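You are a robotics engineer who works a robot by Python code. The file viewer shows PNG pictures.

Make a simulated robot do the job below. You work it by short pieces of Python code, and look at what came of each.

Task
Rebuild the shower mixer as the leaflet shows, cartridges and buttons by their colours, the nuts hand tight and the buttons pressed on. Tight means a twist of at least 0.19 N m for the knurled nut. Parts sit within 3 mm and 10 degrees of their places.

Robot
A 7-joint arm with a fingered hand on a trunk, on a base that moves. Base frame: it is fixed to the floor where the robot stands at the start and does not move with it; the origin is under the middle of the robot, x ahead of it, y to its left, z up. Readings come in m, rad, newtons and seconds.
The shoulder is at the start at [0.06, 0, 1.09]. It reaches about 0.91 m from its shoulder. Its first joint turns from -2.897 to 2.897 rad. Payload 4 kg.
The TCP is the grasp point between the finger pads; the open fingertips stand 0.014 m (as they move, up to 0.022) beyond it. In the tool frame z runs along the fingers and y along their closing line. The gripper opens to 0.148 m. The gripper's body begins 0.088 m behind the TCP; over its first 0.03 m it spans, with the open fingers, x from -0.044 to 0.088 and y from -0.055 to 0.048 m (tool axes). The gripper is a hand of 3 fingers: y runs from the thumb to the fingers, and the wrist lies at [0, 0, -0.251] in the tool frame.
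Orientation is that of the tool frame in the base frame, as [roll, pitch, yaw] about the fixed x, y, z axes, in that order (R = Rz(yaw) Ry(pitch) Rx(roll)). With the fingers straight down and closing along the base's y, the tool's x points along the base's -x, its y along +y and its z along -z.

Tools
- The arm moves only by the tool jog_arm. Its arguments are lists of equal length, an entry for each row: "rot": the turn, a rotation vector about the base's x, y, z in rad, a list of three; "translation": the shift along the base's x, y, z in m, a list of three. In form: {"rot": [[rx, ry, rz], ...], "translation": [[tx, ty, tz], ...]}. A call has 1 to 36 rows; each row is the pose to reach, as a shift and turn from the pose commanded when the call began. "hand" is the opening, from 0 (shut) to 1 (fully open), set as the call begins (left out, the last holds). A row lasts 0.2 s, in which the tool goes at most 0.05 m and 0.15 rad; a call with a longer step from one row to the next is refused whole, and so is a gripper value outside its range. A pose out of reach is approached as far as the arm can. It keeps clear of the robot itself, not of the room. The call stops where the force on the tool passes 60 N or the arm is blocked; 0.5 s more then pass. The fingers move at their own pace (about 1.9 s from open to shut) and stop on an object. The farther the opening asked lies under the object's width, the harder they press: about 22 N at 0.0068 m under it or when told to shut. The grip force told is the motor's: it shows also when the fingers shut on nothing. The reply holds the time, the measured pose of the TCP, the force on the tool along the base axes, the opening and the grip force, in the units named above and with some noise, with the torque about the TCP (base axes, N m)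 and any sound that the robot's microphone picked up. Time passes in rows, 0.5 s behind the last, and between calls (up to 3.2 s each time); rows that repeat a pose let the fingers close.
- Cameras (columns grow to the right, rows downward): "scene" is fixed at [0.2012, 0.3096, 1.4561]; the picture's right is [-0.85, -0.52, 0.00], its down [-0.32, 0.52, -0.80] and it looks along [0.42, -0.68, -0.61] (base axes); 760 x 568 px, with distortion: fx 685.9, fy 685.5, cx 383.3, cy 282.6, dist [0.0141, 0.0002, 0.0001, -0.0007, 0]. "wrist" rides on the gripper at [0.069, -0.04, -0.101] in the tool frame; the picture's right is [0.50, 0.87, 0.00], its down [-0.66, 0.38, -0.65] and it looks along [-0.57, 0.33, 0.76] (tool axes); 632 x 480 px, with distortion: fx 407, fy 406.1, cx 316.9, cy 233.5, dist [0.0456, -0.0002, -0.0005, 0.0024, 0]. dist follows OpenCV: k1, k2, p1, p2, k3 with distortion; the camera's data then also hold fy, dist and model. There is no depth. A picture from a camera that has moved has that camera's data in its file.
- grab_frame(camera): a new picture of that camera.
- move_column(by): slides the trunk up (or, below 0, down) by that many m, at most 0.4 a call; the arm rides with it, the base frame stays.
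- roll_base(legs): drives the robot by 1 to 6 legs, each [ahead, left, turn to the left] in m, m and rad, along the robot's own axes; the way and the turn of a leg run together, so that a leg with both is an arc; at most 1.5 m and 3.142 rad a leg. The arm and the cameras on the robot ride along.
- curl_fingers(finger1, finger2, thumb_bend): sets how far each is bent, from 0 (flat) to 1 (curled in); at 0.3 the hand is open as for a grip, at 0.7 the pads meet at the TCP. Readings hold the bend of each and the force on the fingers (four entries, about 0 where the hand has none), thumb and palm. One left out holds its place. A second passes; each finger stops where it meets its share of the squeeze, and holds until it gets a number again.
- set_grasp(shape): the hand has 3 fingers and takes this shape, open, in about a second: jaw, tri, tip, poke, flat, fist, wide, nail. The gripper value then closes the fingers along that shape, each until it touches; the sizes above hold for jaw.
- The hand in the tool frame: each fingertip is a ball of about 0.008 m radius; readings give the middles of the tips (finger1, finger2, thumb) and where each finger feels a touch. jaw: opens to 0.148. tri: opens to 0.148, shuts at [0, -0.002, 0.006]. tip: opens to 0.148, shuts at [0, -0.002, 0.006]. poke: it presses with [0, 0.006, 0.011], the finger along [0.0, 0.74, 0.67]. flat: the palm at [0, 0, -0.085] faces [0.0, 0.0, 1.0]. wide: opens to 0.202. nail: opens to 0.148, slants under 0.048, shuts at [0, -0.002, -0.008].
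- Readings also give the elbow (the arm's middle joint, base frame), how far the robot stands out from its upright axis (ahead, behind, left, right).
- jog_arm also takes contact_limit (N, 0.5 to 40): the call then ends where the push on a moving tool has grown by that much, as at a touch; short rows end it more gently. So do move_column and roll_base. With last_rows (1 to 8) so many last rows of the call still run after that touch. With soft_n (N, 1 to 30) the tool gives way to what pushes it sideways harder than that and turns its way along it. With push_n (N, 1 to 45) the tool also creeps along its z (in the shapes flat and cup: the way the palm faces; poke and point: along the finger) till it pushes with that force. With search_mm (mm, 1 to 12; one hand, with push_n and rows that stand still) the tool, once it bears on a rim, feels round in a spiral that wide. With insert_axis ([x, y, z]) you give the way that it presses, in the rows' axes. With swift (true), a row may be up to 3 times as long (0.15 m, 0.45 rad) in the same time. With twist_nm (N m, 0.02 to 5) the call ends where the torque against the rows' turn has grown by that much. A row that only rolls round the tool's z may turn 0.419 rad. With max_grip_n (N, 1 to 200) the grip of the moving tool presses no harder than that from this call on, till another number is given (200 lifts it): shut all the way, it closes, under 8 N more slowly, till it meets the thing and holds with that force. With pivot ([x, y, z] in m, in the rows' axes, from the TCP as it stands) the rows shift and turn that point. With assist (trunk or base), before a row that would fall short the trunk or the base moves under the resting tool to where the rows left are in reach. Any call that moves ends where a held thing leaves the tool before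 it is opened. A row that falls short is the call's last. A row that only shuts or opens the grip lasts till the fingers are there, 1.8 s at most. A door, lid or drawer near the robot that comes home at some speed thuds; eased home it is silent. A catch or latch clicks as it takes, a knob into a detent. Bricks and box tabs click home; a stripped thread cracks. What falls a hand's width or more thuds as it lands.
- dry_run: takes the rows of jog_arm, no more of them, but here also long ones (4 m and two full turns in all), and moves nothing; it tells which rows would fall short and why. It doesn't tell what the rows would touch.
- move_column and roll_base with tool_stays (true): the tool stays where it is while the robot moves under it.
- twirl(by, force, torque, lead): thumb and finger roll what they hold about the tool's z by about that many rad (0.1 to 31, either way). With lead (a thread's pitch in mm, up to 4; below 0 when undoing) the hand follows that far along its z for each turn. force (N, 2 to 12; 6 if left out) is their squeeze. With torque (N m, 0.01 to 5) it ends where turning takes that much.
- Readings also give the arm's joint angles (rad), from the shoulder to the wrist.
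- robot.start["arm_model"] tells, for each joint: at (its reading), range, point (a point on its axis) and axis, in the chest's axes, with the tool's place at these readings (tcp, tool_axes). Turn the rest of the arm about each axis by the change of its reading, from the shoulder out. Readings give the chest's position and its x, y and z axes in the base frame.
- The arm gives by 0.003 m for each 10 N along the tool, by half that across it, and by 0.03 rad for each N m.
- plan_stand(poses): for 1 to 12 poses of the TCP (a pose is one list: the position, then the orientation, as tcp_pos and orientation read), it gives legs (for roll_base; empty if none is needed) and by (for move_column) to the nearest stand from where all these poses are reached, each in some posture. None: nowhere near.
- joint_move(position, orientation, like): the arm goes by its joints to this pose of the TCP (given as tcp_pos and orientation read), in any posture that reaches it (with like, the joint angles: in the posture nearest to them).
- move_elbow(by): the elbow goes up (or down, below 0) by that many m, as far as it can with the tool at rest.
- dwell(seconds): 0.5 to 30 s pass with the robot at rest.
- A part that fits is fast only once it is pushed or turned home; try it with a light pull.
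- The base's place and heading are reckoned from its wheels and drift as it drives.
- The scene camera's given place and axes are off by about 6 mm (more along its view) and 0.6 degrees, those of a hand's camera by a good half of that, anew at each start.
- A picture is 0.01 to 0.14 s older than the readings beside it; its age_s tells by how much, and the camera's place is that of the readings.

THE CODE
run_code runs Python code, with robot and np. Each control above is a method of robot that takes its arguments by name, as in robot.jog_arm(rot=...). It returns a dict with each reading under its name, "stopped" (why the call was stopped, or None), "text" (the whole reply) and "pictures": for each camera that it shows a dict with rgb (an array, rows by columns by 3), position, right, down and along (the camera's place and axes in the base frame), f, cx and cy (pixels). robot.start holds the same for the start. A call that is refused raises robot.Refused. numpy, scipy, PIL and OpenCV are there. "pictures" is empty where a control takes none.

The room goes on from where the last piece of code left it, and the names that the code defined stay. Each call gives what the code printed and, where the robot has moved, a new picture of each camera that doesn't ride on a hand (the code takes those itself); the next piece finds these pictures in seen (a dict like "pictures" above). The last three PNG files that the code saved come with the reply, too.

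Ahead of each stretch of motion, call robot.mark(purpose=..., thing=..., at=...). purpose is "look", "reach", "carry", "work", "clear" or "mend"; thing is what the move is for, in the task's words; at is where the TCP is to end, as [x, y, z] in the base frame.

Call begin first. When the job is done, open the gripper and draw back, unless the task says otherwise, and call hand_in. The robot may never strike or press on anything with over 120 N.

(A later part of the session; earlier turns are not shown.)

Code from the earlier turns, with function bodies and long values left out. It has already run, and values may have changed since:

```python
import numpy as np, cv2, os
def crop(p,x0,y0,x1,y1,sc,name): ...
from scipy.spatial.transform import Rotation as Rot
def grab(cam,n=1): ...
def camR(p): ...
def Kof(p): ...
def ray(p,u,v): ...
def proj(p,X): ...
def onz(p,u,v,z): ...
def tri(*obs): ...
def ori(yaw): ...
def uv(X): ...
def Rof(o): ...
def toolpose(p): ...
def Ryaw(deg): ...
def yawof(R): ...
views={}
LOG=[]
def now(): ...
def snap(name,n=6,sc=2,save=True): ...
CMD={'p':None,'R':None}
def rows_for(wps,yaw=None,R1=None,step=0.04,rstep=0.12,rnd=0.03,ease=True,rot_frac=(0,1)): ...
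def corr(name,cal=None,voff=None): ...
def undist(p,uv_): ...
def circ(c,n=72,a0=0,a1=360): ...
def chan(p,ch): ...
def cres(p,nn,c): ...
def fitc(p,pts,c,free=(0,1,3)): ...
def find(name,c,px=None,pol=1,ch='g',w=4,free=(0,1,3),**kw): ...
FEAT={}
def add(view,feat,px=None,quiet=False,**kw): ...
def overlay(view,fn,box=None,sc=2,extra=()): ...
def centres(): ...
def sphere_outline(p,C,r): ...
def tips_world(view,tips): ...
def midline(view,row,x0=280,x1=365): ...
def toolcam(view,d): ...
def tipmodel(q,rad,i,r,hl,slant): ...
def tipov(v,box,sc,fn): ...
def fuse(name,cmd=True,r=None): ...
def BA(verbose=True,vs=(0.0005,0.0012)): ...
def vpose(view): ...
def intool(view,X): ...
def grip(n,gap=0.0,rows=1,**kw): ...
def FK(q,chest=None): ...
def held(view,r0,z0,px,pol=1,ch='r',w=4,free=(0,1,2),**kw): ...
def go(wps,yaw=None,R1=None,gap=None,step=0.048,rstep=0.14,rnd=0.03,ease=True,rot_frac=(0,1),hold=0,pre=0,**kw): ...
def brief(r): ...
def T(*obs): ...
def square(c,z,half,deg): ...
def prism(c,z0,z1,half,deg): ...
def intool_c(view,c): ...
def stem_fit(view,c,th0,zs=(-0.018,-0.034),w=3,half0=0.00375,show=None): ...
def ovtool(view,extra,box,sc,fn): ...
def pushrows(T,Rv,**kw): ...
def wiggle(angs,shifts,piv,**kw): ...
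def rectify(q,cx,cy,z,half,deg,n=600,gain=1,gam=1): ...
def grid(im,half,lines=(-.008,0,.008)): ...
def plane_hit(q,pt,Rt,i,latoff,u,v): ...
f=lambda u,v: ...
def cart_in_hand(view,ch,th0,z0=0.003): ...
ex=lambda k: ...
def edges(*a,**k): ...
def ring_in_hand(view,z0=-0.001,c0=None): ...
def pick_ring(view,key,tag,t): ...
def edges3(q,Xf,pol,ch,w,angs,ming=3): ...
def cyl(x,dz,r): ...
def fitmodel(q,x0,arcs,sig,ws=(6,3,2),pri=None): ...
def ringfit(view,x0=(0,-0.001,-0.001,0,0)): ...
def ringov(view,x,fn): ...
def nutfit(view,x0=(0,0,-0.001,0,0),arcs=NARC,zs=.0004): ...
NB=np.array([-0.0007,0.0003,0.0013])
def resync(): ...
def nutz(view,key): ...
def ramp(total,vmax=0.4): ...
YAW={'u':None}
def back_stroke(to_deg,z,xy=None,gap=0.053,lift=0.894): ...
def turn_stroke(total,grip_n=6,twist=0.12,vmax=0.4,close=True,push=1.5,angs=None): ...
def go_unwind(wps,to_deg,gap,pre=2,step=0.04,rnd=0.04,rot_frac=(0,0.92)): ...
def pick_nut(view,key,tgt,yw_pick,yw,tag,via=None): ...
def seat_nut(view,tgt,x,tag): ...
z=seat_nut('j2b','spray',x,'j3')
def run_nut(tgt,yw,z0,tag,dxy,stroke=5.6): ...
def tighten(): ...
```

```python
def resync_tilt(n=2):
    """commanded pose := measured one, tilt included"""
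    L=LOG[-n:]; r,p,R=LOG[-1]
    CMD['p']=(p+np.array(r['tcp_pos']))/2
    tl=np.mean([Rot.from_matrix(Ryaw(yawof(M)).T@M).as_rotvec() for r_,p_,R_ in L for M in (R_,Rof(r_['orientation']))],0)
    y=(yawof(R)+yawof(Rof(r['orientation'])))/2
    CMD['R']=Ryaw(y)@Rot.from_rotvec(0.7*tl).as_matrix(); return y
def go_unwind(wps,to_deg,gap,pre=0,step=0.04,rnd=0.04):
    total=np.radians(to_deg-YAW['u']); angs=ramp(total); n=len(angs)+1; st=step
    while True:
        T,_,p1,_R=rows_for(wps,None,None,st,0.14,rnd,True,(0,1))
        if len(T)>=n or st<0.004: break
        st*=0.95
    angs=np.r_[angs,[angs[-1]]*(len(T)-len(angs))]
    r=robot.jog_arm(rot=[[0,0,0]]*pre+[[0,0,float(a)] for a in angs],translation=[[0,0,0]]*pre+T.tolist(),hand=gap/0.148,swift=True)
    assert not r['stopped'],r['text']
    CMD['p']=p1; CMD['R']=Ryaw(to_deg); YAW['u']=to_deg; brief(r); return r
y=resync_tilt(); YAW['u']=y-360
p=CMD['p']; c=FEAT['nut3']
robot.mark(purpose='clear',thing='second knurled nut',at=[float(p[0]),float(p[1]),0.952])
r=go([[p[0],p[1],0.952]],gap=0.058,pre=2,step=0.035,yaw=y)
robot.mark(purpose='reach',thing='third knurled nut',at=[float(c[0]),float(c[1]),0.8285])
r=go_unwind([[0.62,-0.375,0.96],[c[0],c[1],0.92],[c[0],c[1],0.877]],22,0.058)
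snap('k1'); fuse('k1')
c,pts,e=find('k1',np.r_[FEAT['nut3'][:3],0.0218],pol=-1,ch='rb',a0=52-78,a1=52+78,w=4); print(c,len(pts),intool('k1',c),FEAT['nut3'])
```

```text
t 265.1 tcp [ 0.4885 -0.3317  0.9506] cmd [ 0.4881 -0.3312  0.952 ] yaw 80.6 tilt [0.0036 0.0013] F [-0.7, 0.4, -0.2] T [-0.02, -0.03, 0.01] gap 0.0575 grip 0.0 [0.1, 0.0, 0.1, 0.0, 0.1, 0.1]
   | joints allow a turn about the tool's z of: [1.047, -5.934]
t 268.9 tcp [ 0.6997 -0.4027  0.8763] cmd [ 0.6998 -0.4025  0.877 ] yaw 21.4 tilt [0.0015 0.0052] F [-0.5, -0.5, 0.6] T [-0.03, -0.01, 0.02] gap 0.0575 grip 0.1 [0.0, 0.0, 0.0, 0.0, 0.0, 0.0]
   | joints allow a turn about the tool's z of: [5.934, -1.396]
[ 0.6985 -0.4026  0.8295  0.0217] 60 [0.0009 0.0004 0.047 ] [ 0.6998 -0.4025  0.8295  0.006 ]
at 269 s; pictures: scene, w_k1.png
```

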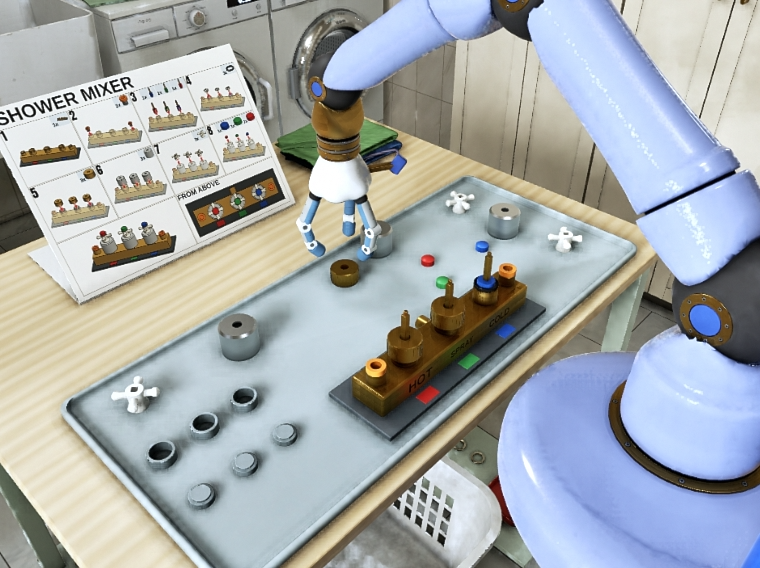

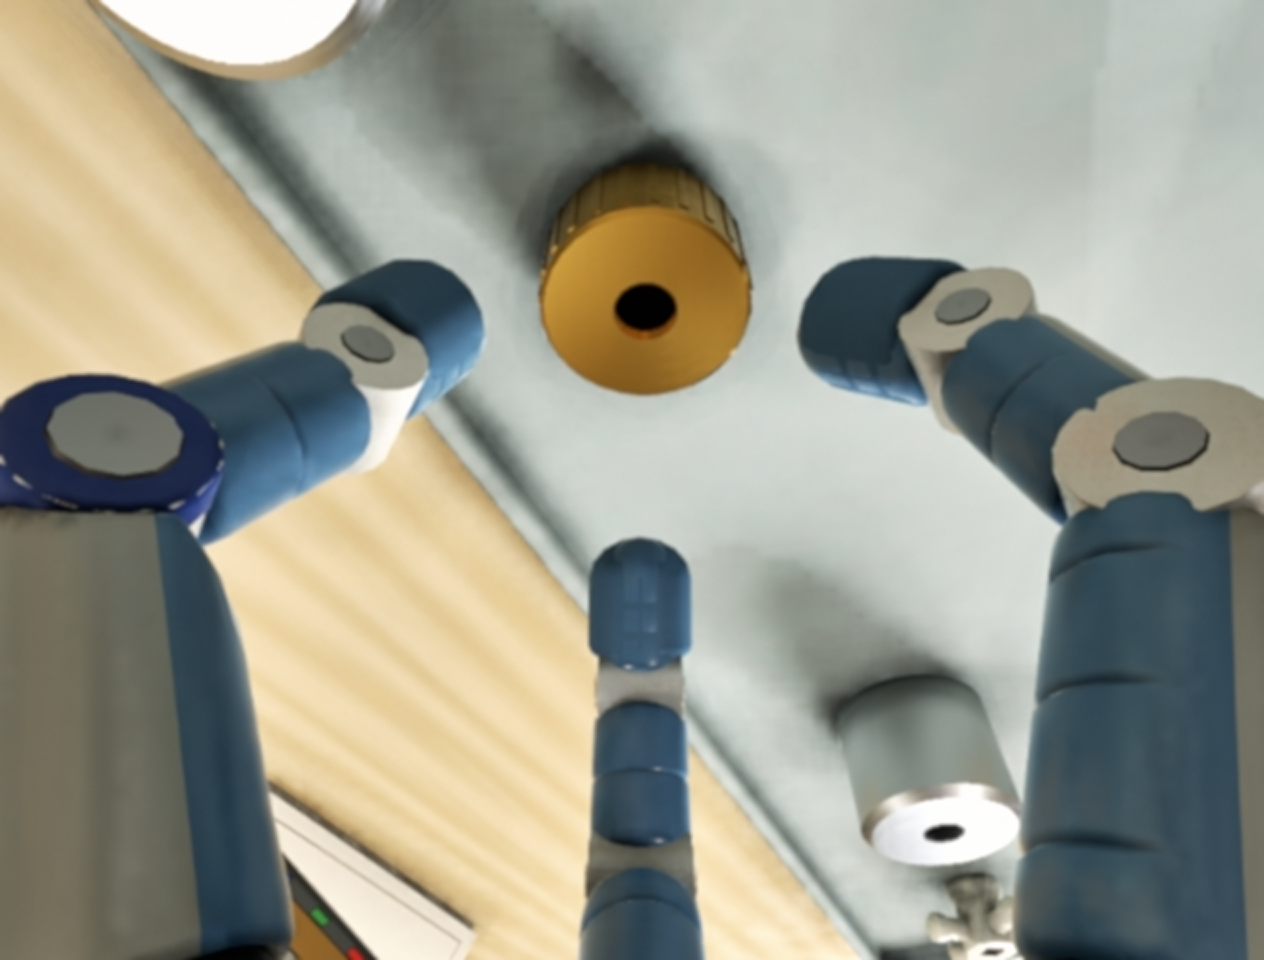

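```python
x,x0=pick_nut('k1','nut3','cold',22,22,'k2')
print(x)
```

```text
t 270.0 tcp [ 0.6991 -0.4033  0.8283] cmd [ 0.6988 -0.4021  0.8285] yaw 21.4 tilt [0.002 0.004] F [-0.1, -0.1, 0.2] T [-0.01, 0.01, 0.07] gap 0.0575 grip 0.1 [0.0, 0.0, 0.0, 0.0, 0.1, 0.0]
   | joints allow a turn about the tool's z of: [5.934, -1.396]
t 271.5 tcp [ 0.6992 -0.4032  0.8284] cmd [ 0.6988 -0.4021  0.8285] yaw 21.4 tilt [0.0019 0.0028] F [-0.2, 0.3, 0.3] T [0.05, -0.04, -0.01] gap 0.0383 grip 10.5 [8.9, 9.5, 0.0, 0.0, 9.9, 0.1]
   | mean force: [0.17, -0.1, -0.06]
   | touch: [[0.0178, 0.0117, 0.0061], [-0.022, 0.0109, 0.0055], [0.0012, -0.0212, 0.0061]]
   | joints allow a turn about the tool's z of: [5.934, -1.396]
[[0.0235, 0.0142, 0.0064], [-0.0253, 0.0157, 0.0052], [0.0001, -0.0258, 0.0056]]
(array([-0.0001,  0.0003, -0.0031,  0.0117,  0.0119]), [16, 16, 45, 14], 0.3)
t 274.0 tcp [ 0.4678 -0.4157  0.9686] cmd [ 0.4683 -0.4156  0.968 ] yaw 21.8 tilt [-0.0017 -0.0025] F [-0.6, -0.4, -1.5] T [-0.04, 0.01, 0.01] gap 0.0383 grip 14.8 [12.8, 13.3, 0.0, 0.1, 13.1, 0.0]
   | touch: [[0.0174, 0.0108, 0.0048], [-0.0212, 0.0115, 0.0046], [0.0004, -0.0214, 0.0057]]
   | joints allow a turn about the tool's z of: [5.585, -0.524]
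(array([ 0.0004, -0.0003, -0.0036, -0.0008,  0.0153]), [16, 16, 23, 10], 0.44)
at 274 s; pictures: scene, w_k2b.png
```

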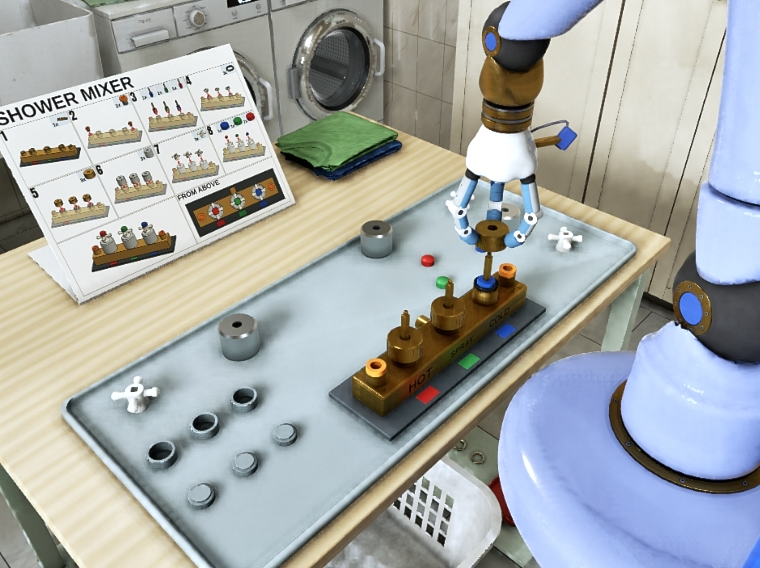

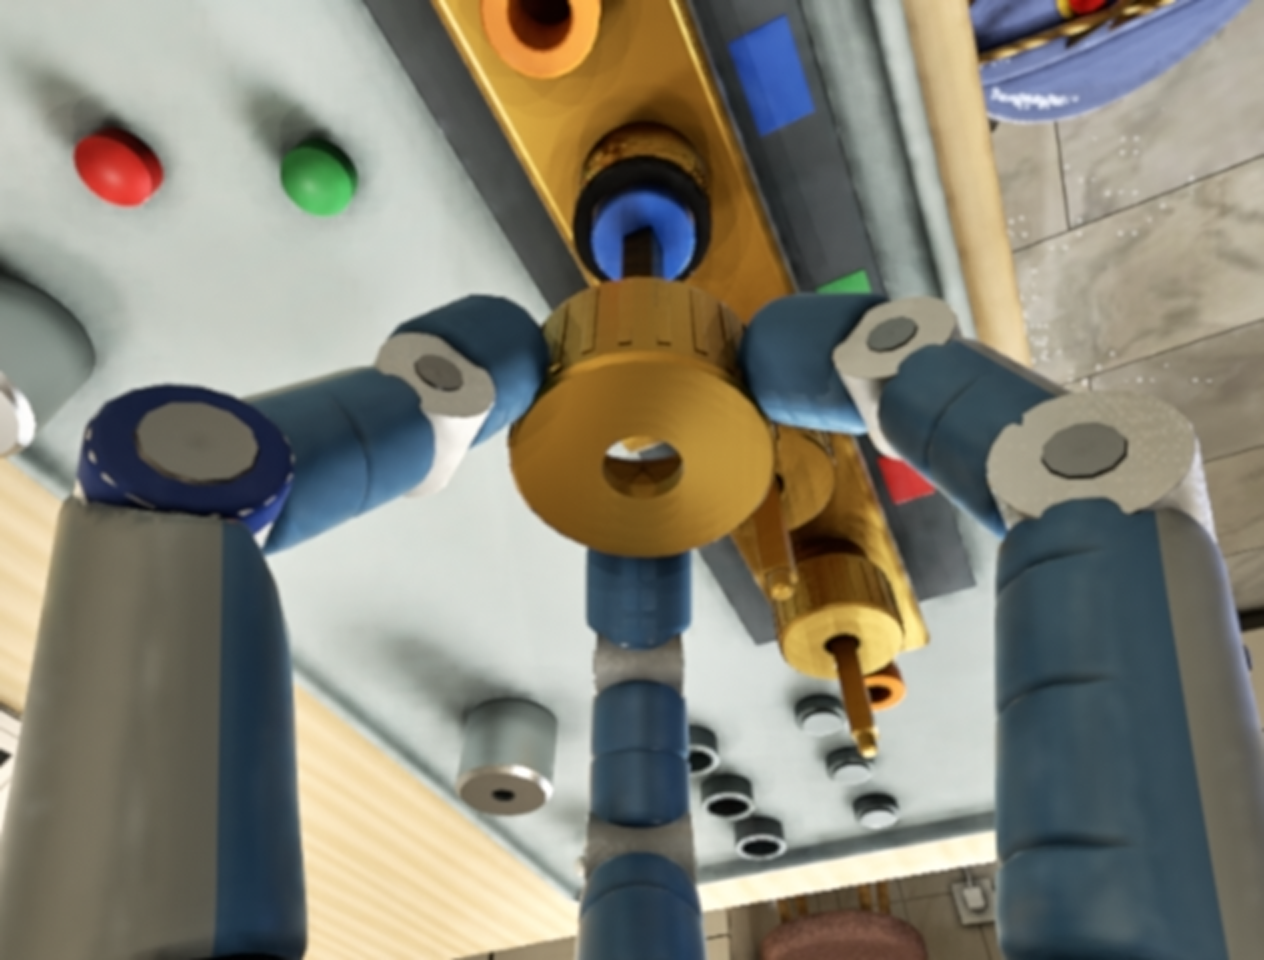

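```python
z=seat_nut('k2b','cold',x,'k3')
```

```text
corr [-0.0007  0.0006  0.0952]
t 274.8 tcp [ 0.4692 -0.4149  0.9381] cmd [ 0.4687 -0.4147  0.938 ] yaw 21.8 tilt [0.0011 0.0033] F [-0.9, -0.7, -1.3] T [0.03, -0.01, -0.02] gap 0.0383 grip 15.0 [12.8, 13.1, 0.0, 0.1, 13.1, 0.1]
   | touch: [[0.018, 0.0114, 0.005], [-0.0207, 0.0108, 0.0048], [0.0007, -0.021, 0.0054]]
   | joints allow a turn about the tool's z of: [6.283, -0.698]
t 277.7 tcp [ 0.4677 -0.4162  0.8916] cmd [ 0.4687 -0.4147  0.8916] yaw 21.8 tilt [-0.0015  0.0008] F [-0.4, -0.5, -0.7] T [-0.01, 0.01, 0.02] gap 0.0392 grip 15.1 [14.6, 14.4, 0.0, 0.1, 14.3, 0.0]
   | touch: [[0.0188, 0.0113, 0.0052], [-0.0202, 0.012, 0.0053], [0.0007, -0.0203, 0.0062]]
   | joints allow a turn about the tool's z of: [6.283, -1.571]
   | stopped in row 11: the force on the tool changed by as much as was asked; the commanded pose now lies on the row's line, as far along as the tool got
(np.float64(0.8925333801565359), np.float64(0.8946607015534049), array([ 0.0013, -0.0001, -0.0043]))
at 278 s; pictures: scene, w_k3.png
```

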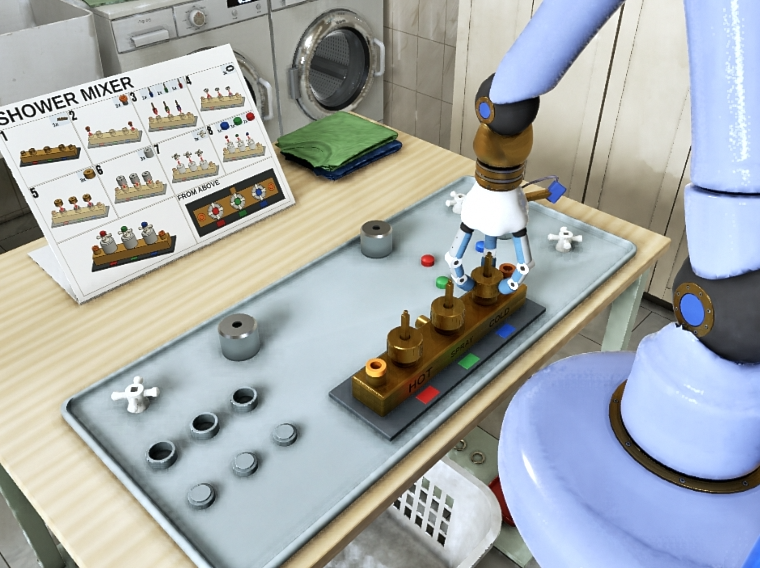

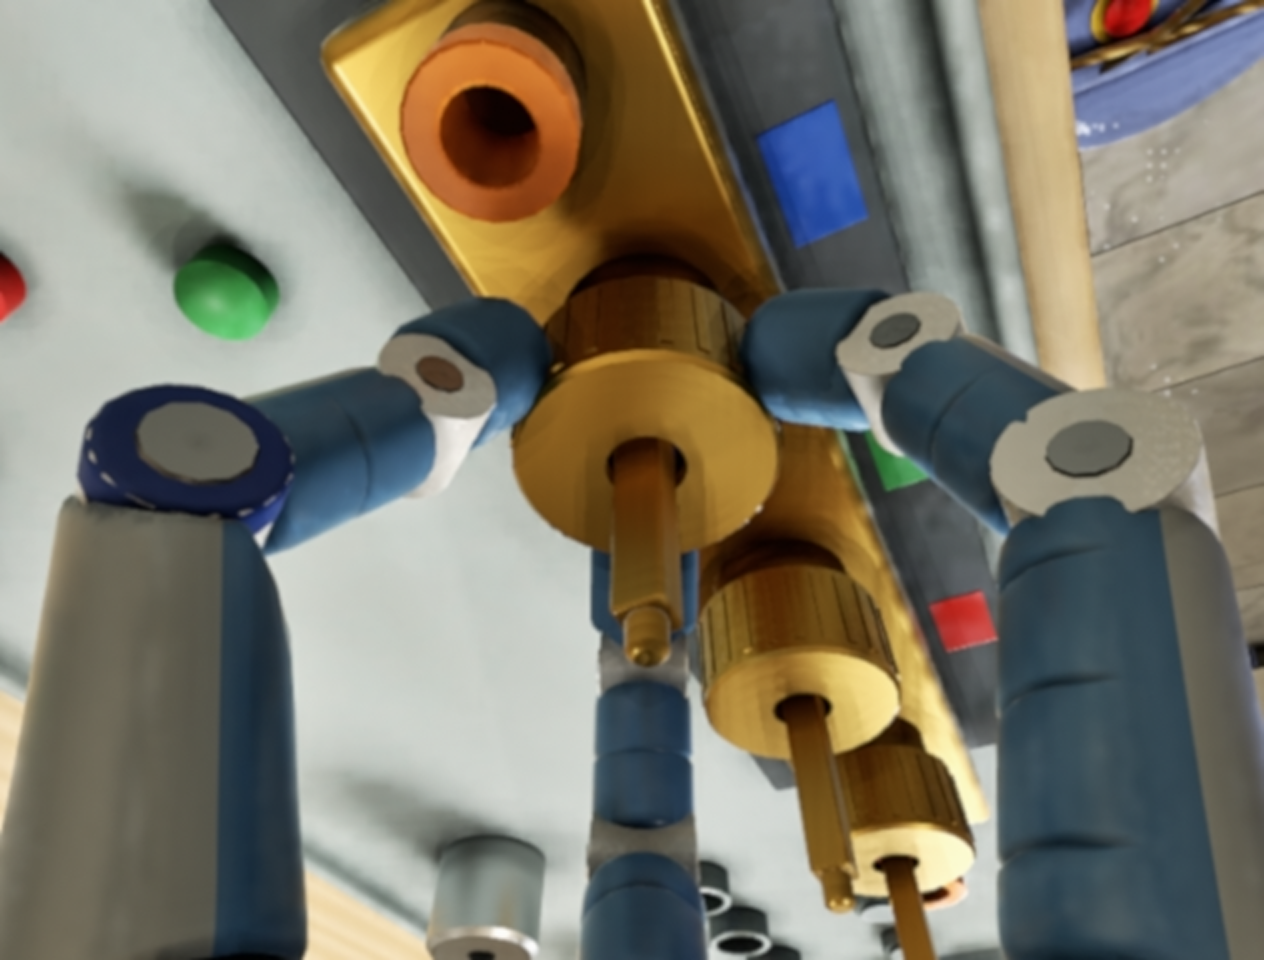

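```python
r=run_nut('cold',22,z,'k4',np.array([0.0002,0.0005]))
print(YAW)
```

```text
centre [0.     0.0011 0.    ]
t 281.5 tcp [ 0.469  -0.4147  0.8917] cmd [ 0.4687 -0.4136  0.8912] yaw 60.3 tilt [-0.0024 -0.0063] F [1.0, -3.3, 1.8] T [-0.02, 0.0, 0.02] gap 0.0384 grip 7.9 [7.8, 7.1, 0.1, 0.0, 8.5, 0.1]
   | touch: [[0.0182, 0.0117, 0.0065], [-0.0204, 0.0112, 0.0048], [0.0007, -0.0209, 0.0061]]
   | joints allow a turn about the tool's z of: [0.873, -6.283]
(np.float64(0.893804478880508), np.float64(0.8948064592725217), array([ 0.0018, -0.001 , -0.0044]))
t 286.8 tcp [ 0.4691 -0.4149  0.8929] cmd [ 0.469  -0.4143  0.8946] yaw 21.9 tilt [-0.0033  0.0002] F [0.6, 0.0, 1.0] T [-0.01, -0.01, 0.0] gap 0.0531 grip 0.2 [0.0, 0.1, 0.0, 0.0, 0.1, 0.0]
   | joints allow a turn about the tool's z of: [6.283, -1.571]
t 292.3 tcp [ 0.4681 -0.4138  0.8909] cmd [ 0.469  -0.4143  0.8909] yaw 60.8 tilt [ 0.0013 -0.0055] F [-0.4, -0.6, 0.5] T [-0.01, -0.01, 0.08] gap 0.0429 grip 6.2 [4.8, 4.7, 0.0, 0.1, 4.9, 0.0]
   | touch: [[0.0202, 0.0099, 0.0049], [-0.0194, 0.011, 0.0055], [-0.001, -0.0226, 0.0049]]
   | joints allow a turn about the tool's z of: [0.873, -6.283]
turned 321 deg [-0.536, 0.506, -0.972, 2.276, 0.693, 0.682, 2.496]
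(np.float64(0.892173042521255), np.float64(0.8931650462011003), array([ 0.0024, -0.0016, -0.0036]))
t 297.2 tcp [ 0.4697 -0.4156  0.8929] cmd [ 0.469  -0.4143  0.893 ] yaw 21.7 tilt [ 0.0004 -0.002 ] F [0.1, 0.1, 0.3] T [0.05, 0.01, -0.06] gap 0.0539 grip 0.1 [0.1, 0.0, 0.0, 0.0, 0.1, 0.1]
   | joints allow a turn about the tool's z of: [6.283, -1.571]
t 302.4 tcp [ 0.4696 -0.415   0.8905] cmd [ 0.469  -0.4143  0.8905] yaw 60.6 tilt [-0.0024 -0.0019] F [0.5, 1.0, 1.6] T [-0.01, -0.04, 0.01] gap 0.0425 grip 5.9 [4.8, 5.0, 0.0, 0.0, 4.4, 0.0]
   | touch: [[0.0187, 0.0118, 0.0055], [-0.019, 0.0112, 0.0051], [0.0002, -0.0206, 0.0057]]
   | joints allow a turn about the tool's z of: [0.873, -6.283]
turned 321 deg [-0.515, 0.496, -0.944, 2.272, 0.667, 0.672, 2.524]
(np.float64(0.8898225283349831), np.float64(0.8921053433551427), array([ 0.0025, -0.0012, -0.0029]))
t 307.5 tcp [ 0.4682 -0.4143  0.8901] cmd [ 0.469  -0.4143  0.8913] yaw 21.5 tilt [-0.0024  0.0038] F [-0.3, -0.1, 1.1] T [-0.01, -0.03, 0.02] gap 0.0538 grip 0.1 [0.1, 0.0, 0.0, 0.0, 0.1, 0.1]
   | joints allow a turn about the tool's z of: [6.283, -1.571]
t 313.0 tcp [ 0.4686 -0.4153  0.8865] cmd [ 0.469  -0.4143  0.8865] yaw 79.0 tilt [ 0.0037 -0.0005] F [-1.4, -0.4, 1.2] T [0.03, 0.02, 0.11] gap 0.0417 grip 6.1 [4.9, 5.6, 0.0, 0.0, 4.7, 0.1]
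   | touch: [[0.0178, 0.0122, 0.0062], [-0.0204, 0.0108, 0.0064], [0.0005, -0.0223, 0.0055]]
   | joints allow a turn about the tool's z of: [1.222, -6.283]
   | stopped in row 17: the torque grew by the amount asked; the commanded pose is now the measured one
turned 303 deg [-0.44, 0.466, -0.853, 2.272, 0.606, 0.642, 2.255]
(np.float64(0.8877828740197773), np.float64(0.8898528720425264), array([ 0.0018, -0.0016, -0.0047]))
{'u': np.float64(-280.9538080930255)}
at 313 s; pictures: scene
```

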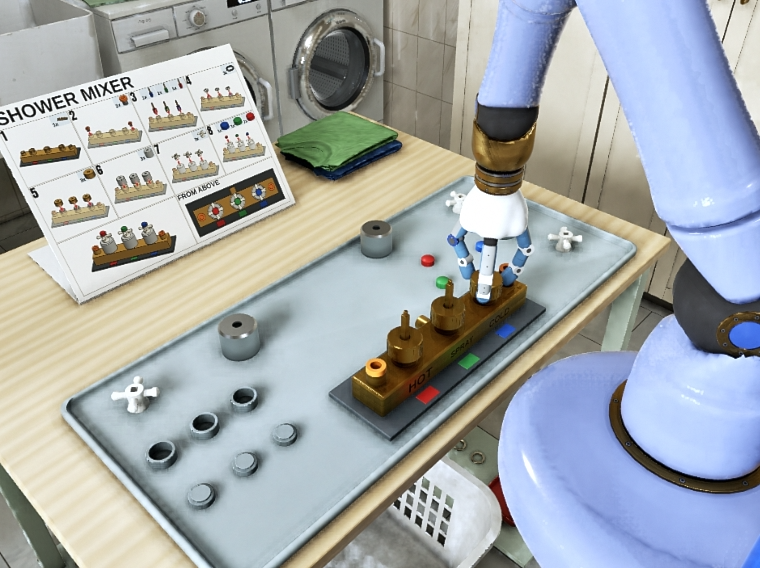

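```python
r=tighten()
print(r['text'])
snap('k5')
```

```text
t 315.5 tcp [ 0.4695 -0.4144  0.8861] cmd [ 0.4686 -0.4153  0.8865] yaw 69.4 tilt [-0.0004 -0.0014] F [-0.5, -0.1, 0.9] T [-0.02, -0.02, 0.31] gap 0.0416 grip 12.0 [11.4, 11.3, 0.0, 0.0, 10.2, 0.0]
   | touch: [[0.0192, 0.0123, 0.0051], [-0.0192, 0.0111, 0.0068], [0.0014, -0.0219, 0.0056]]
   | joints allow a turn about the tool's z of: [1.047, -6.283]
   | stopped in row 7: the torque grew by the amount asked; the commanded pose is now the measured one
turned 10 deg [-0.473, 0.483, -0.894, 2.274, 0.642, 0.651, 2.391]
time_s: 315.5
tcp_pos: [0.4698, -0.4156, 0.887]
orientation: [-3.14, -0.001, -1.93]
force: [-0.5, -0.1, 0.9]
ft_torque: [-0.02, -0.02, 0.31]
finger_gap: 0.0416
finger_force: 12.0
shape: tip
bend: [0.6, 0.6, 0.59]
finger forces: [11.4, 11.3, 0.0, 0.0, 10.2, 0.0]
fingertips: [[0.0243, 0.0126, 0.0051], [-0.0241, 0.0142, 0.0062], [-0.0002, -0.0269, 0.0054]]
touch: [[0.0192, 0.0123, 0.0051], [-0.0192, 0.0111, 0.0068], [0.0014, -0.0219, 0.0056]]
joint angles: [-0.473, 0.483, -0.894, 2.274, 0.642, 0.651, 2.391]
elbow: [0.3513, -0.2281, 1.3784]
joints allow a turn about the tool's z of: [1.047, -6.283]
trunk travel left (down, up): [-0.525, 0.065]
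robot x, y, heading: [0.1169, -0.2348, -0.214]
stands out: [0.455, 0.32, 0.325, 0.316]
chest position: [0.114, -0.2325, 1.0892]
chest axes: [[0.9775, -0.2111, 0.0], [0.2111, 0.9775, 0.0], [0.0, 0.0, 1.0]]
stopped in row 7: the torque grew by the amount asked; the commanded pose is now the measured one
at 316 s; pictures: scene, w_k5.png
```

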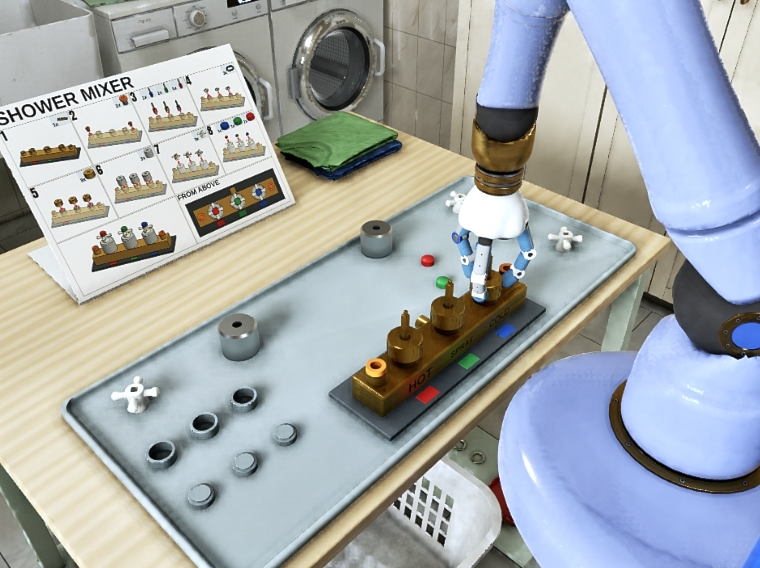

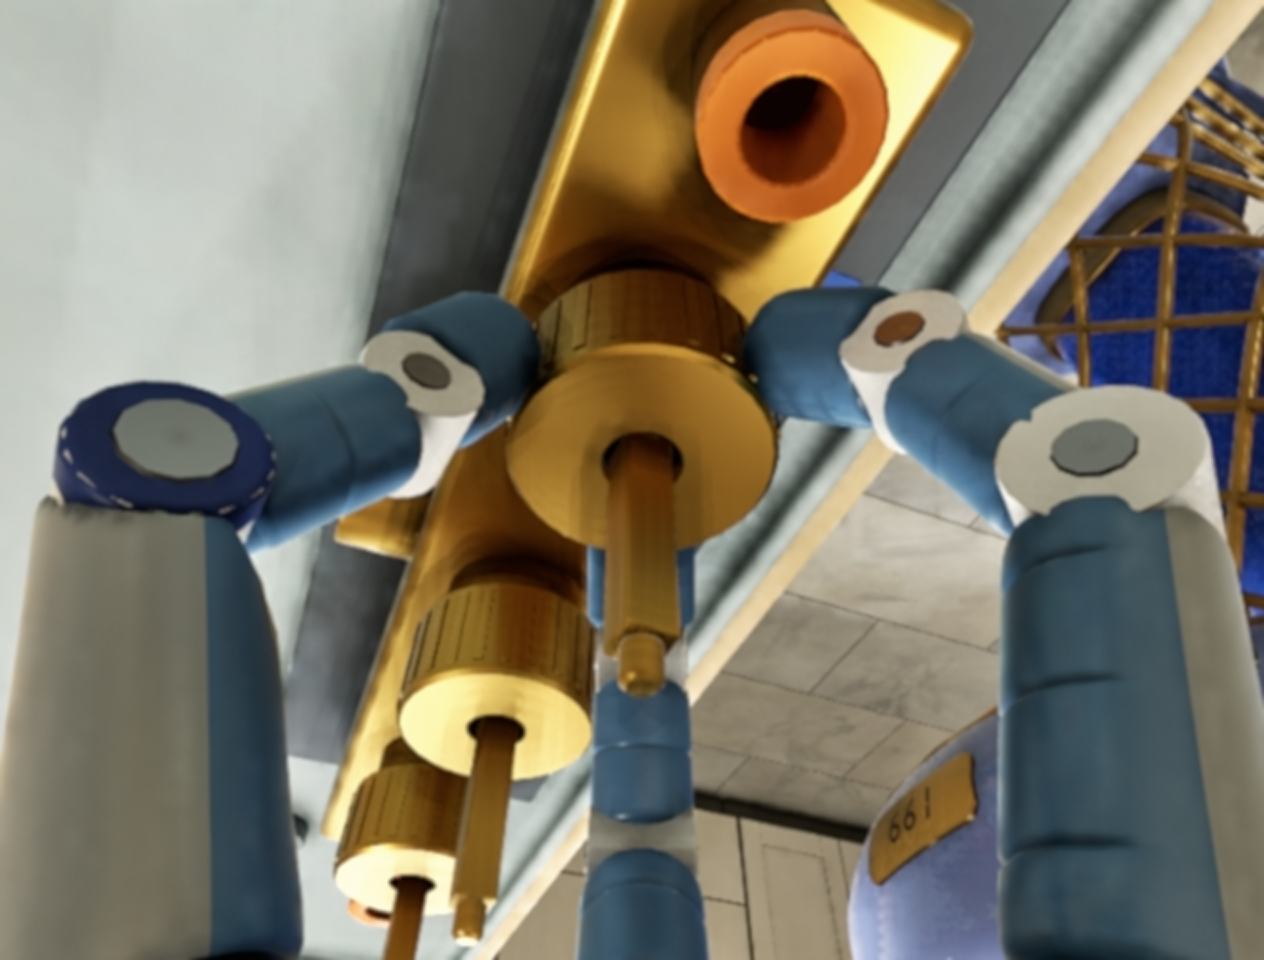

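```python
print(list(views.keys()))
from PIL import Image
def vis(X,names=None,m=30):
    out=[]
    for n in (names or views):
        try:
            q=corr(n); X=np.array(X); d=(X-np.array(q['position']))@np.array(q['along'])
            if d<0.03: continue
            uv=np.ravel(proj(q,X)); h,w=q['rgb'].shape[:2]
            if m<uv[0]<w-m and m<uv[1]<h-m: out.append((round(float(np.linalg.norm(X-q['position'])),3),n,uv.round().tolist()))
        except Exception as e: pass
    return sorted(out)
for k,X in dict(h1=(0.777,-0.04,0.825),h2=(0.635,-0.684,0.825),h3=(0.431,-0.663,0.825)).items(): print(k,vis(X)[:14])
```

```text
['W2', 'a1', 'S', 'W0', 'W1', 'a2', 'a3', 'a4', 'a5', 'a6', 'b1', 'b2', 'b3', 'b4', 'b4g', 'c1', 'c2', 'c3', 'c4', 'c5', 'c6', 'c7', 'c8', 'Sx', 'c9', 'd1', 'd1b', 'Sy', 'd2', 'd3', 'd4', 'd5', 'e1', 'e2', 'e3', 'e5', 'f1', 'f2', 'f3', 'f4', 'f5', 'f6', 'f7', 'f7g', 'f8', 'f9', 'g1', 'g2', 'g3', 'g4', 'g5', 'h1', 'h2', 'h3', 'h4', 'h5', 'i1', 'i2', 'i3', 'i4', 'i5', 'i6', 'i7', 'i8', 'i90', 'i10', 'i11', 'j1', 'j2a', 'j2b', 'j3', 'j40', 'j41', 'j42', 'j43', 'j5', 'j6', 'k1', 'k2a', 'k2b', 'k3', 'k40', 'k41', 'k42', 'k43', 'k5']
h1 [(0.18, 'e2', [72.0, 232.0]), (0.21, 'c2', [190.0, 336.0]), (0.21, 'c3', [190.0, 336.0]), (0.233, 'e1', [136.0, 143.0]), (0.25, 'd2', [262.0, 392.0]), (0.256, 'c1', [215.0, 236.0]), (0.261, 'b1', [63.0, 266.0]), (0.285, 'd1b', [271.0, 293.0]), (0.287, 'd1', [272.0, 292.0]), (0.306, 'a3', [580.0, 430.0]), (0.306, 'a4', [580.0, 430.0]), (0.323, 'a2', [538.0, 362.0]), (0.359, 'i1', [324.0, 416.0]), (0.4, 'j1', [367.0, 438.0])]
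h2 [(0.276, 'f4', [87.0, 400.0]), (0.289, 'f1', [109.0, 352.0]), (0.568, 'W2', [145.0, 233.0]), (0.628, 'W1', [129.0, 271.0]), (1.26, 'S', [459.0, 201.0]), (1.26, 'Sx', [459.0, 201.0]), (1.26, 'Sy', [459.0, 201.0])]
h3 [(0.448, 'W2', [177.0, 88.0]), (0.489, 'W1', [153.0, 150.0]), (1.188, 'S', [564.0, 238.0]), (1.188, 'Sx', [564.0, 238.0]), (1.188, 'Sy', [564.0, 238.0])]
at 316 s; pictures: none, as the robot has not moved
```

```python
def tiles(items,fn,half=0.045,size=420,cols=3):
    ims=[]
    for n,X in items:
        q=corr(n); uv=proj(q,X)[0]; d=np.linalg.norm(np.array(X)-q['position']); s=half*q['f']/d*1.15
        M=np.array([[size/(2*s),0,size/2-uv[0]*size/(2*s)],[0,size/(2*s),size/2-uv[1]*size/(2*s)]])
        im=cv2.warpAffine(np.ascontiguousarray(q['rgb']),M,(size,size),flags=cv2.INTER_CUBIC)
        cv2.putText(im,n,(5,20),cv2.FONT_HERSHEY_SIMPLEX,0.7,(255,0,0),2); ims.append(im)
    while len(ims)%cols: ims.append(np.zeros_like(ims[0]))
    Image.fromarray(np.vstack([np.hstack(ims[i:i+cols]) for i in range(0,len(ims),cols)])).save(fn)
H1=(0.777,-0.04,0.822)
tiles([(n,H1) for n in ['e2','c2','e1','d2','c1','b1','d1','a3','i1']],'t1.png')
tiles([('f4',(0.635,-0.684,0.822)),('f1',(0.635,-0.684,0.822)),('W2',(0.635,-0.684,0.822)),('W2',(0.431,-0.663,0.822)),('Sy',(0.431,-0.663,0.822)),('Sy',H1)],'t2.png')
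g=grab('scene',8); crop(g,0,40,300,310,4,'leaf.png')
```

```text
at 316 s; pictures: t1.png, t2.png, leaf.png
```

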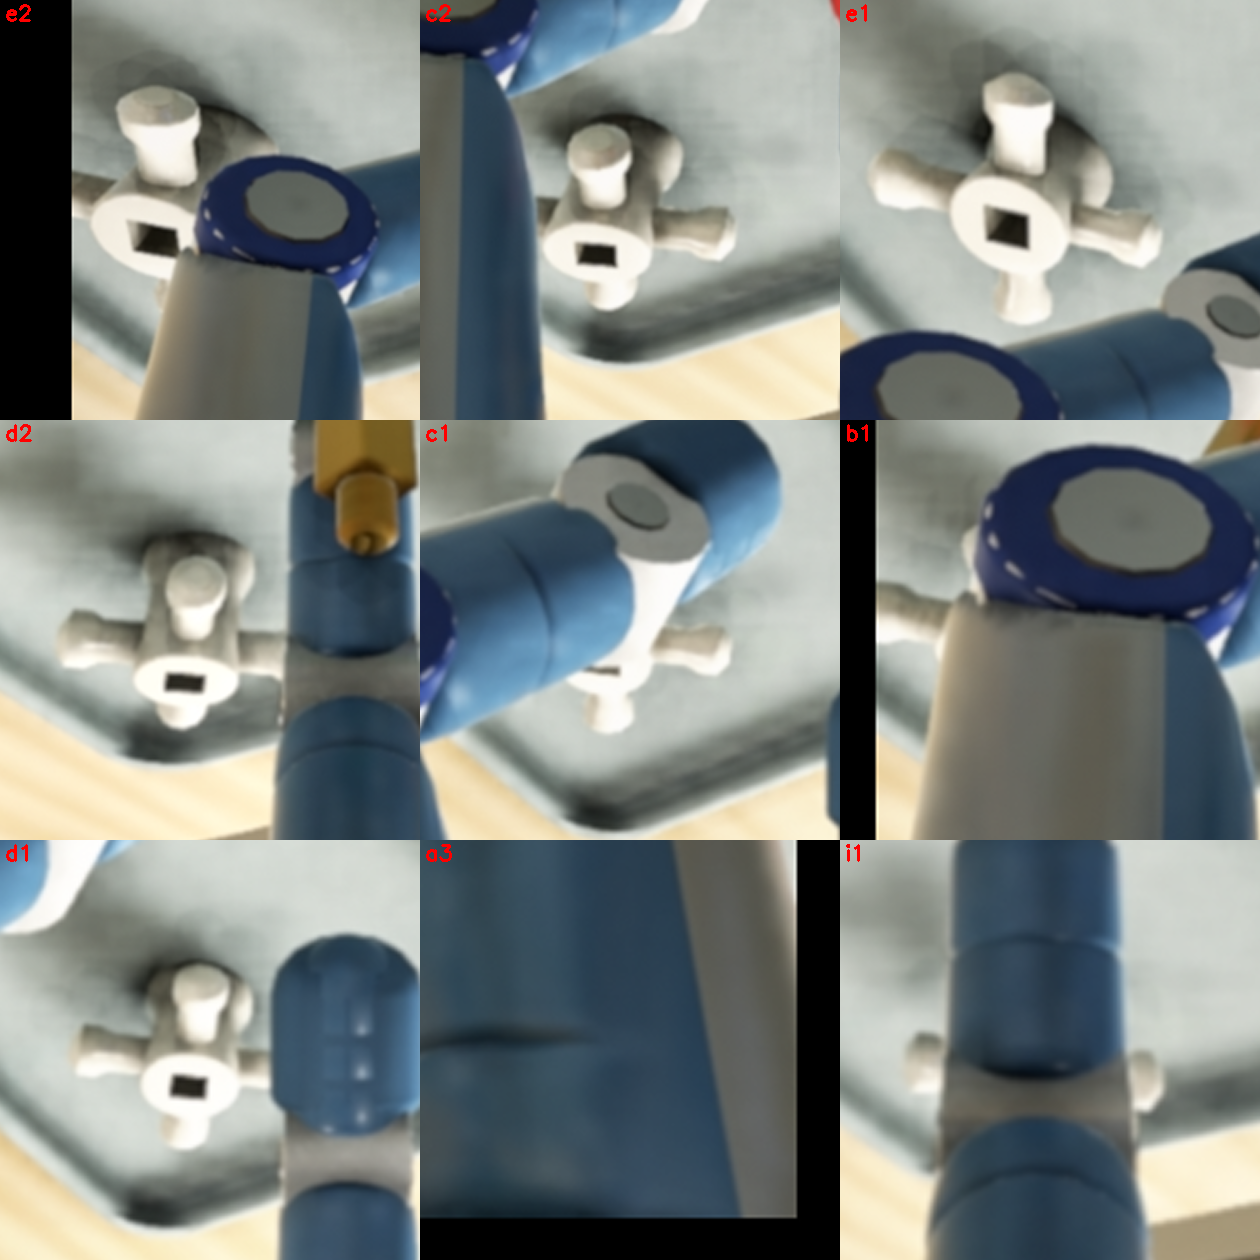

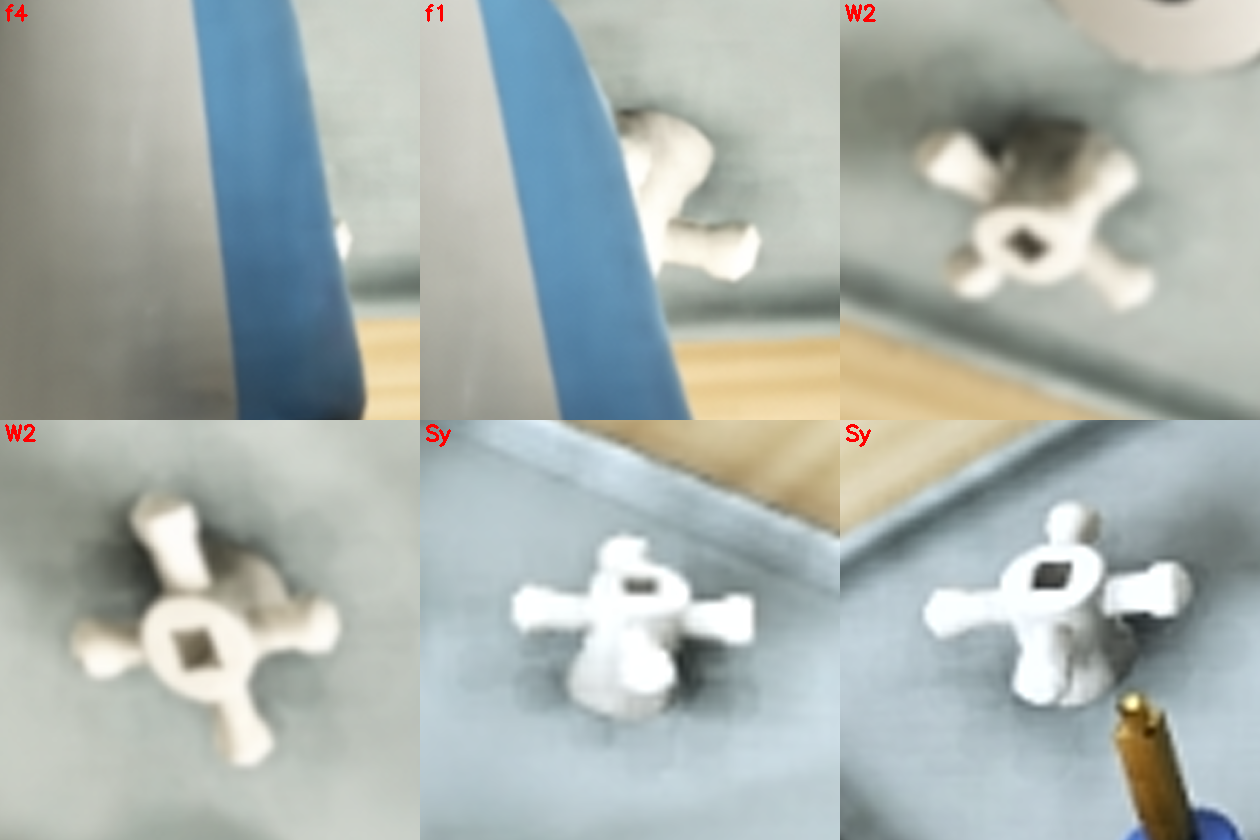

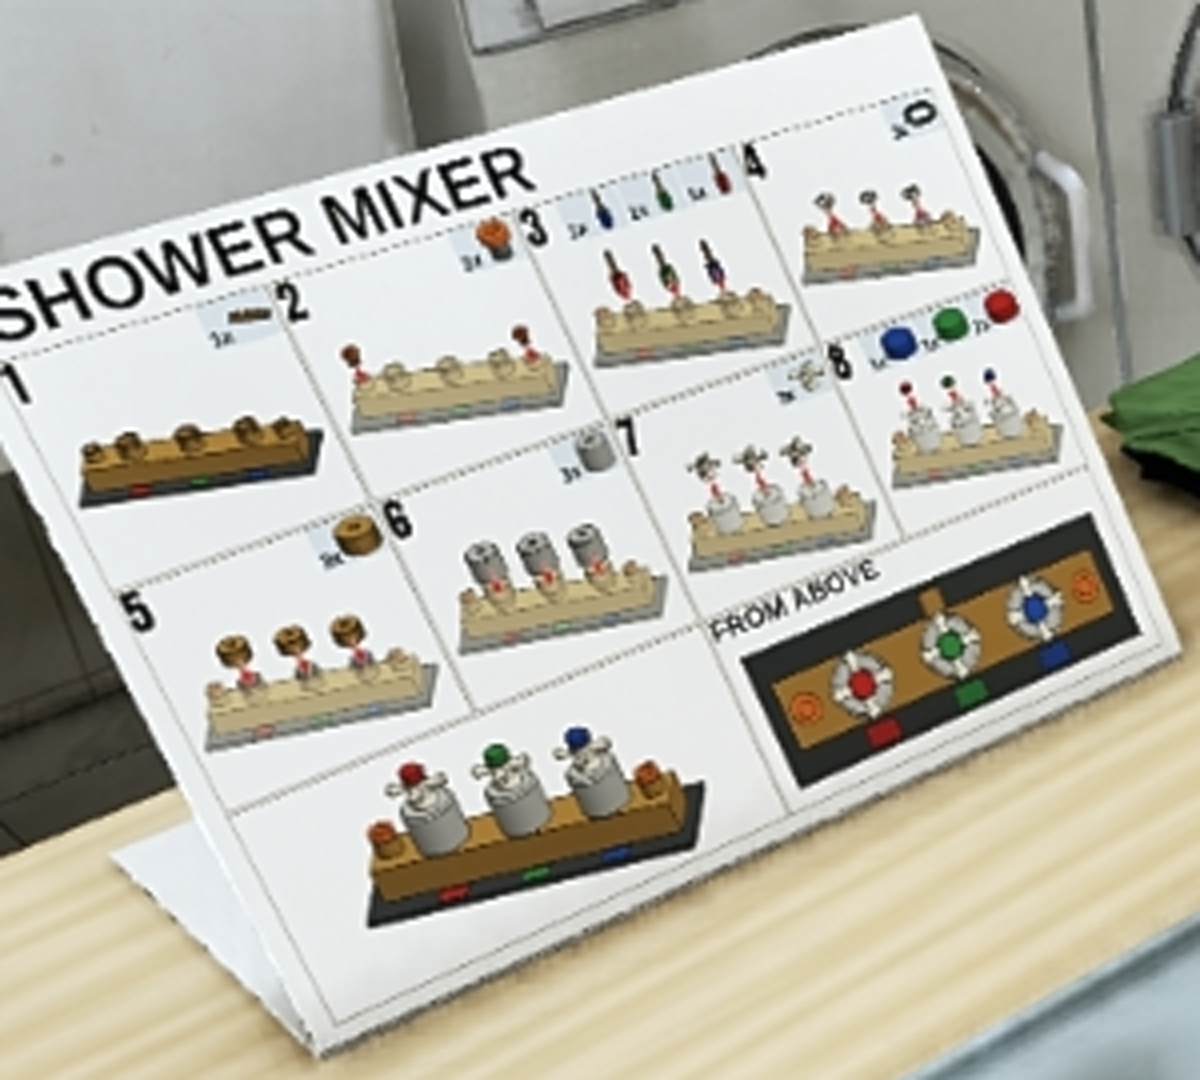

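```python
y=resync_tilt(); YAW['u']=y-360; print(y,YAW,CMD['p'])
assert -300<YAW['u']<-280
robot.mark(purpose='clear',thing='knurled nut',at=[0.469,-0.415,0.952])
r=go([[0.4688,-0.4148,0.952]],gap=0.057,pre=2,yaw=y,step=0.03)
s=FEAT['sl3']
robot.mark(purpose='reach',thing='chrome sleeve',at=[float(s[0]),float(s[1]),0.843])
r=go_unwind([[0.48,-0.455,0.962],[s[0]-0.005,s[1]+0.02,0.945],[s[0],s[1],0.888]],-102.7,0.072)
snap('l1'); fuse('l1')
```

```text
69.43216503643438 {'u': np.float64(-290.5678349635656)} [ 0.4695 -0.4144  0.8861]
t 317.8 tcp [ 0.4683 -0.4149  0.9528] cmd [ 0.4688 -0.4148  0.952 ] yaw 69.0 tilt [ 0.0006 -0.0029] F [-1.0, 0.2, 1.4] T [0.01, 0.0, -0.03] gap 0.0564 grip 0.1 [0.0, 0.0, 0.0, 0.0, 0.1, 0.0]
   | joints allow a turn about the tool's z of: [1.047, -5.934]
t 320.6 tcp [ 0.539  -0.6589  0.8885] cmd [ 0.5393 -0.6589  0.888 ] yaw -103.3 tilt [0.0012 0.0025] F [0.1, -0.7, -0.6] T [-0.01, -0.01, 0.0] gap 0.071 grip 0.0 [0.0, 0.0, 0.1, 0.1, 0.0, 0.1]
   | joints allow a turn about the tool's z of: [4.189, -2.967]
at 321 s; pictures: scene, w_l1.png
```

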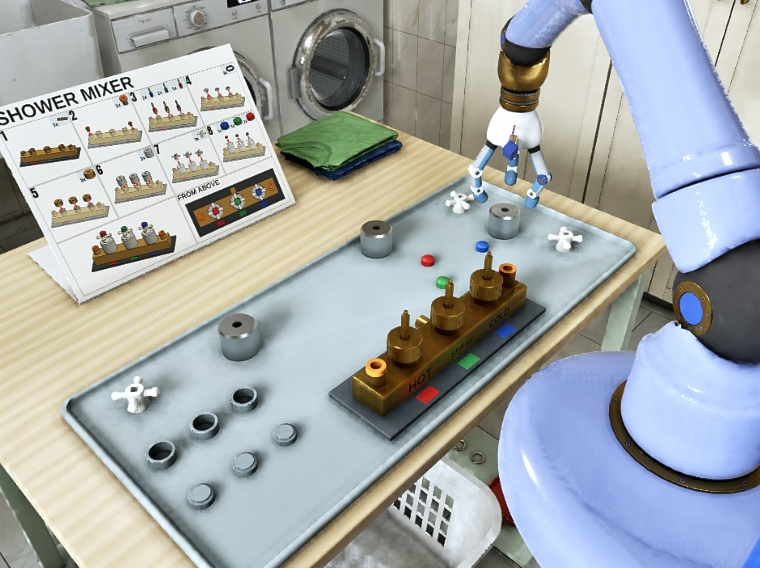

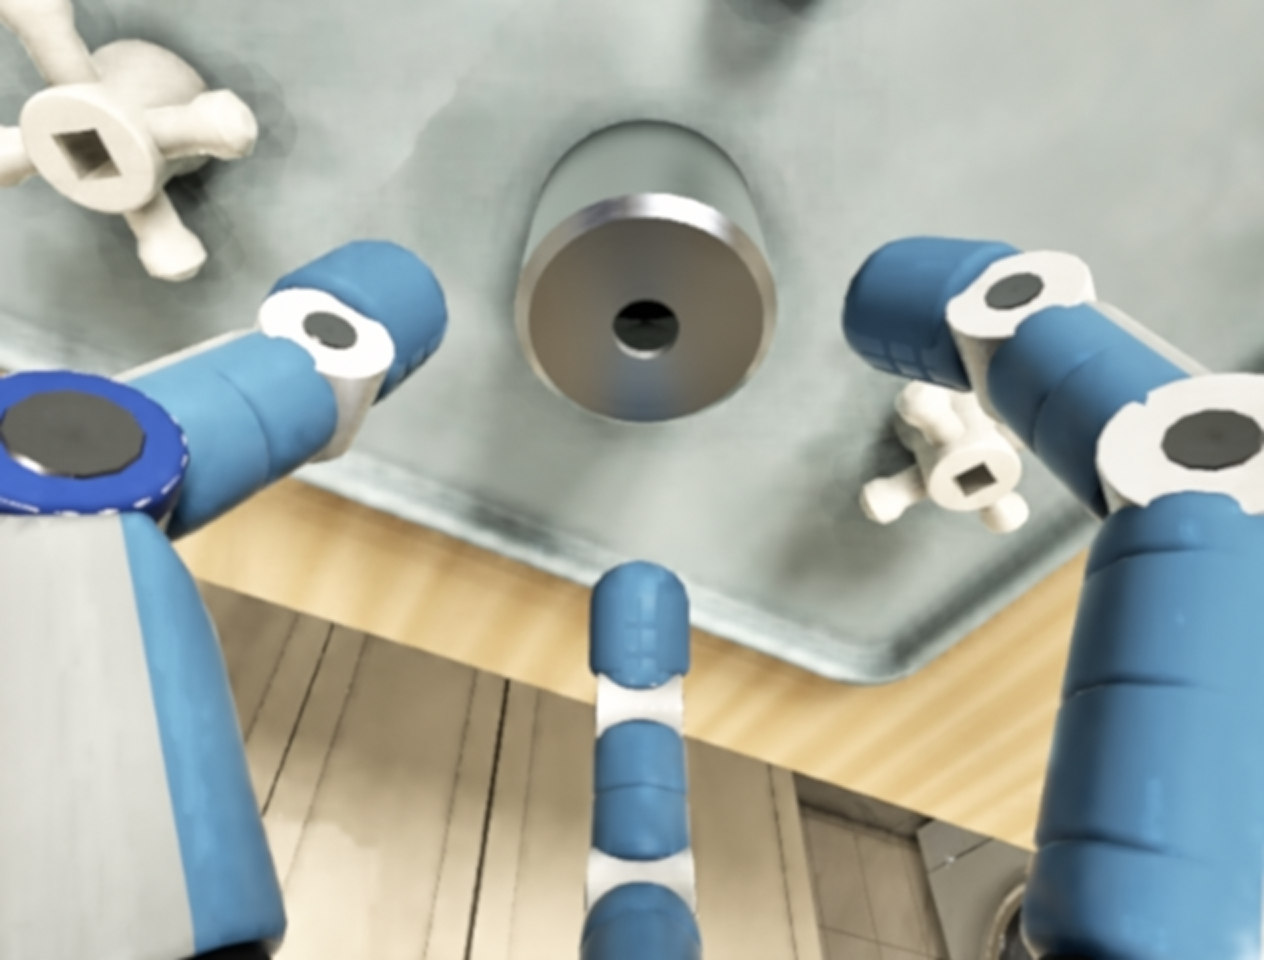

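```python
print(NB)
s=FEAT['sl3']; yw=-102.7
c1,p1,e1=find('l1',[s[0],s[1],0.8495,0.0064],pol=1,ch='g',a0=yw+210-100,a1=yw+210+100); print(c1,len(p1),e1.std())
c2,p2,e2=find('l1',[s[0],s[1],0.8495,0.0235],pol=1,ch='g',a0=yw+210-80,a1=yw+210+80); print(c2,len(p2),e2.std())
c3,p3,e3=find('l1',[s[0],s[1],0.8055,0.026],pol=1,ch='g',a0=yw+210-60,a1=yw+210+60); print(c3,len(p3),e3.std())
overlay('l1','o.png',(230,40,420,230),6,[c1,c2,c3])
```

```text
[-0.0007  0.0003  0.0013]
[ 0.5397 -0.6581  0.8495  0.0066] 59 0.20635809587646994
[ 0.5397 -0.6582  0.8495  0.0235] 60 0.1913009054891521
[ 0.5398 -0.6584  0.8055  0.0267] 60 0.09389794759569259
at 321 s; pictures: o.png
```

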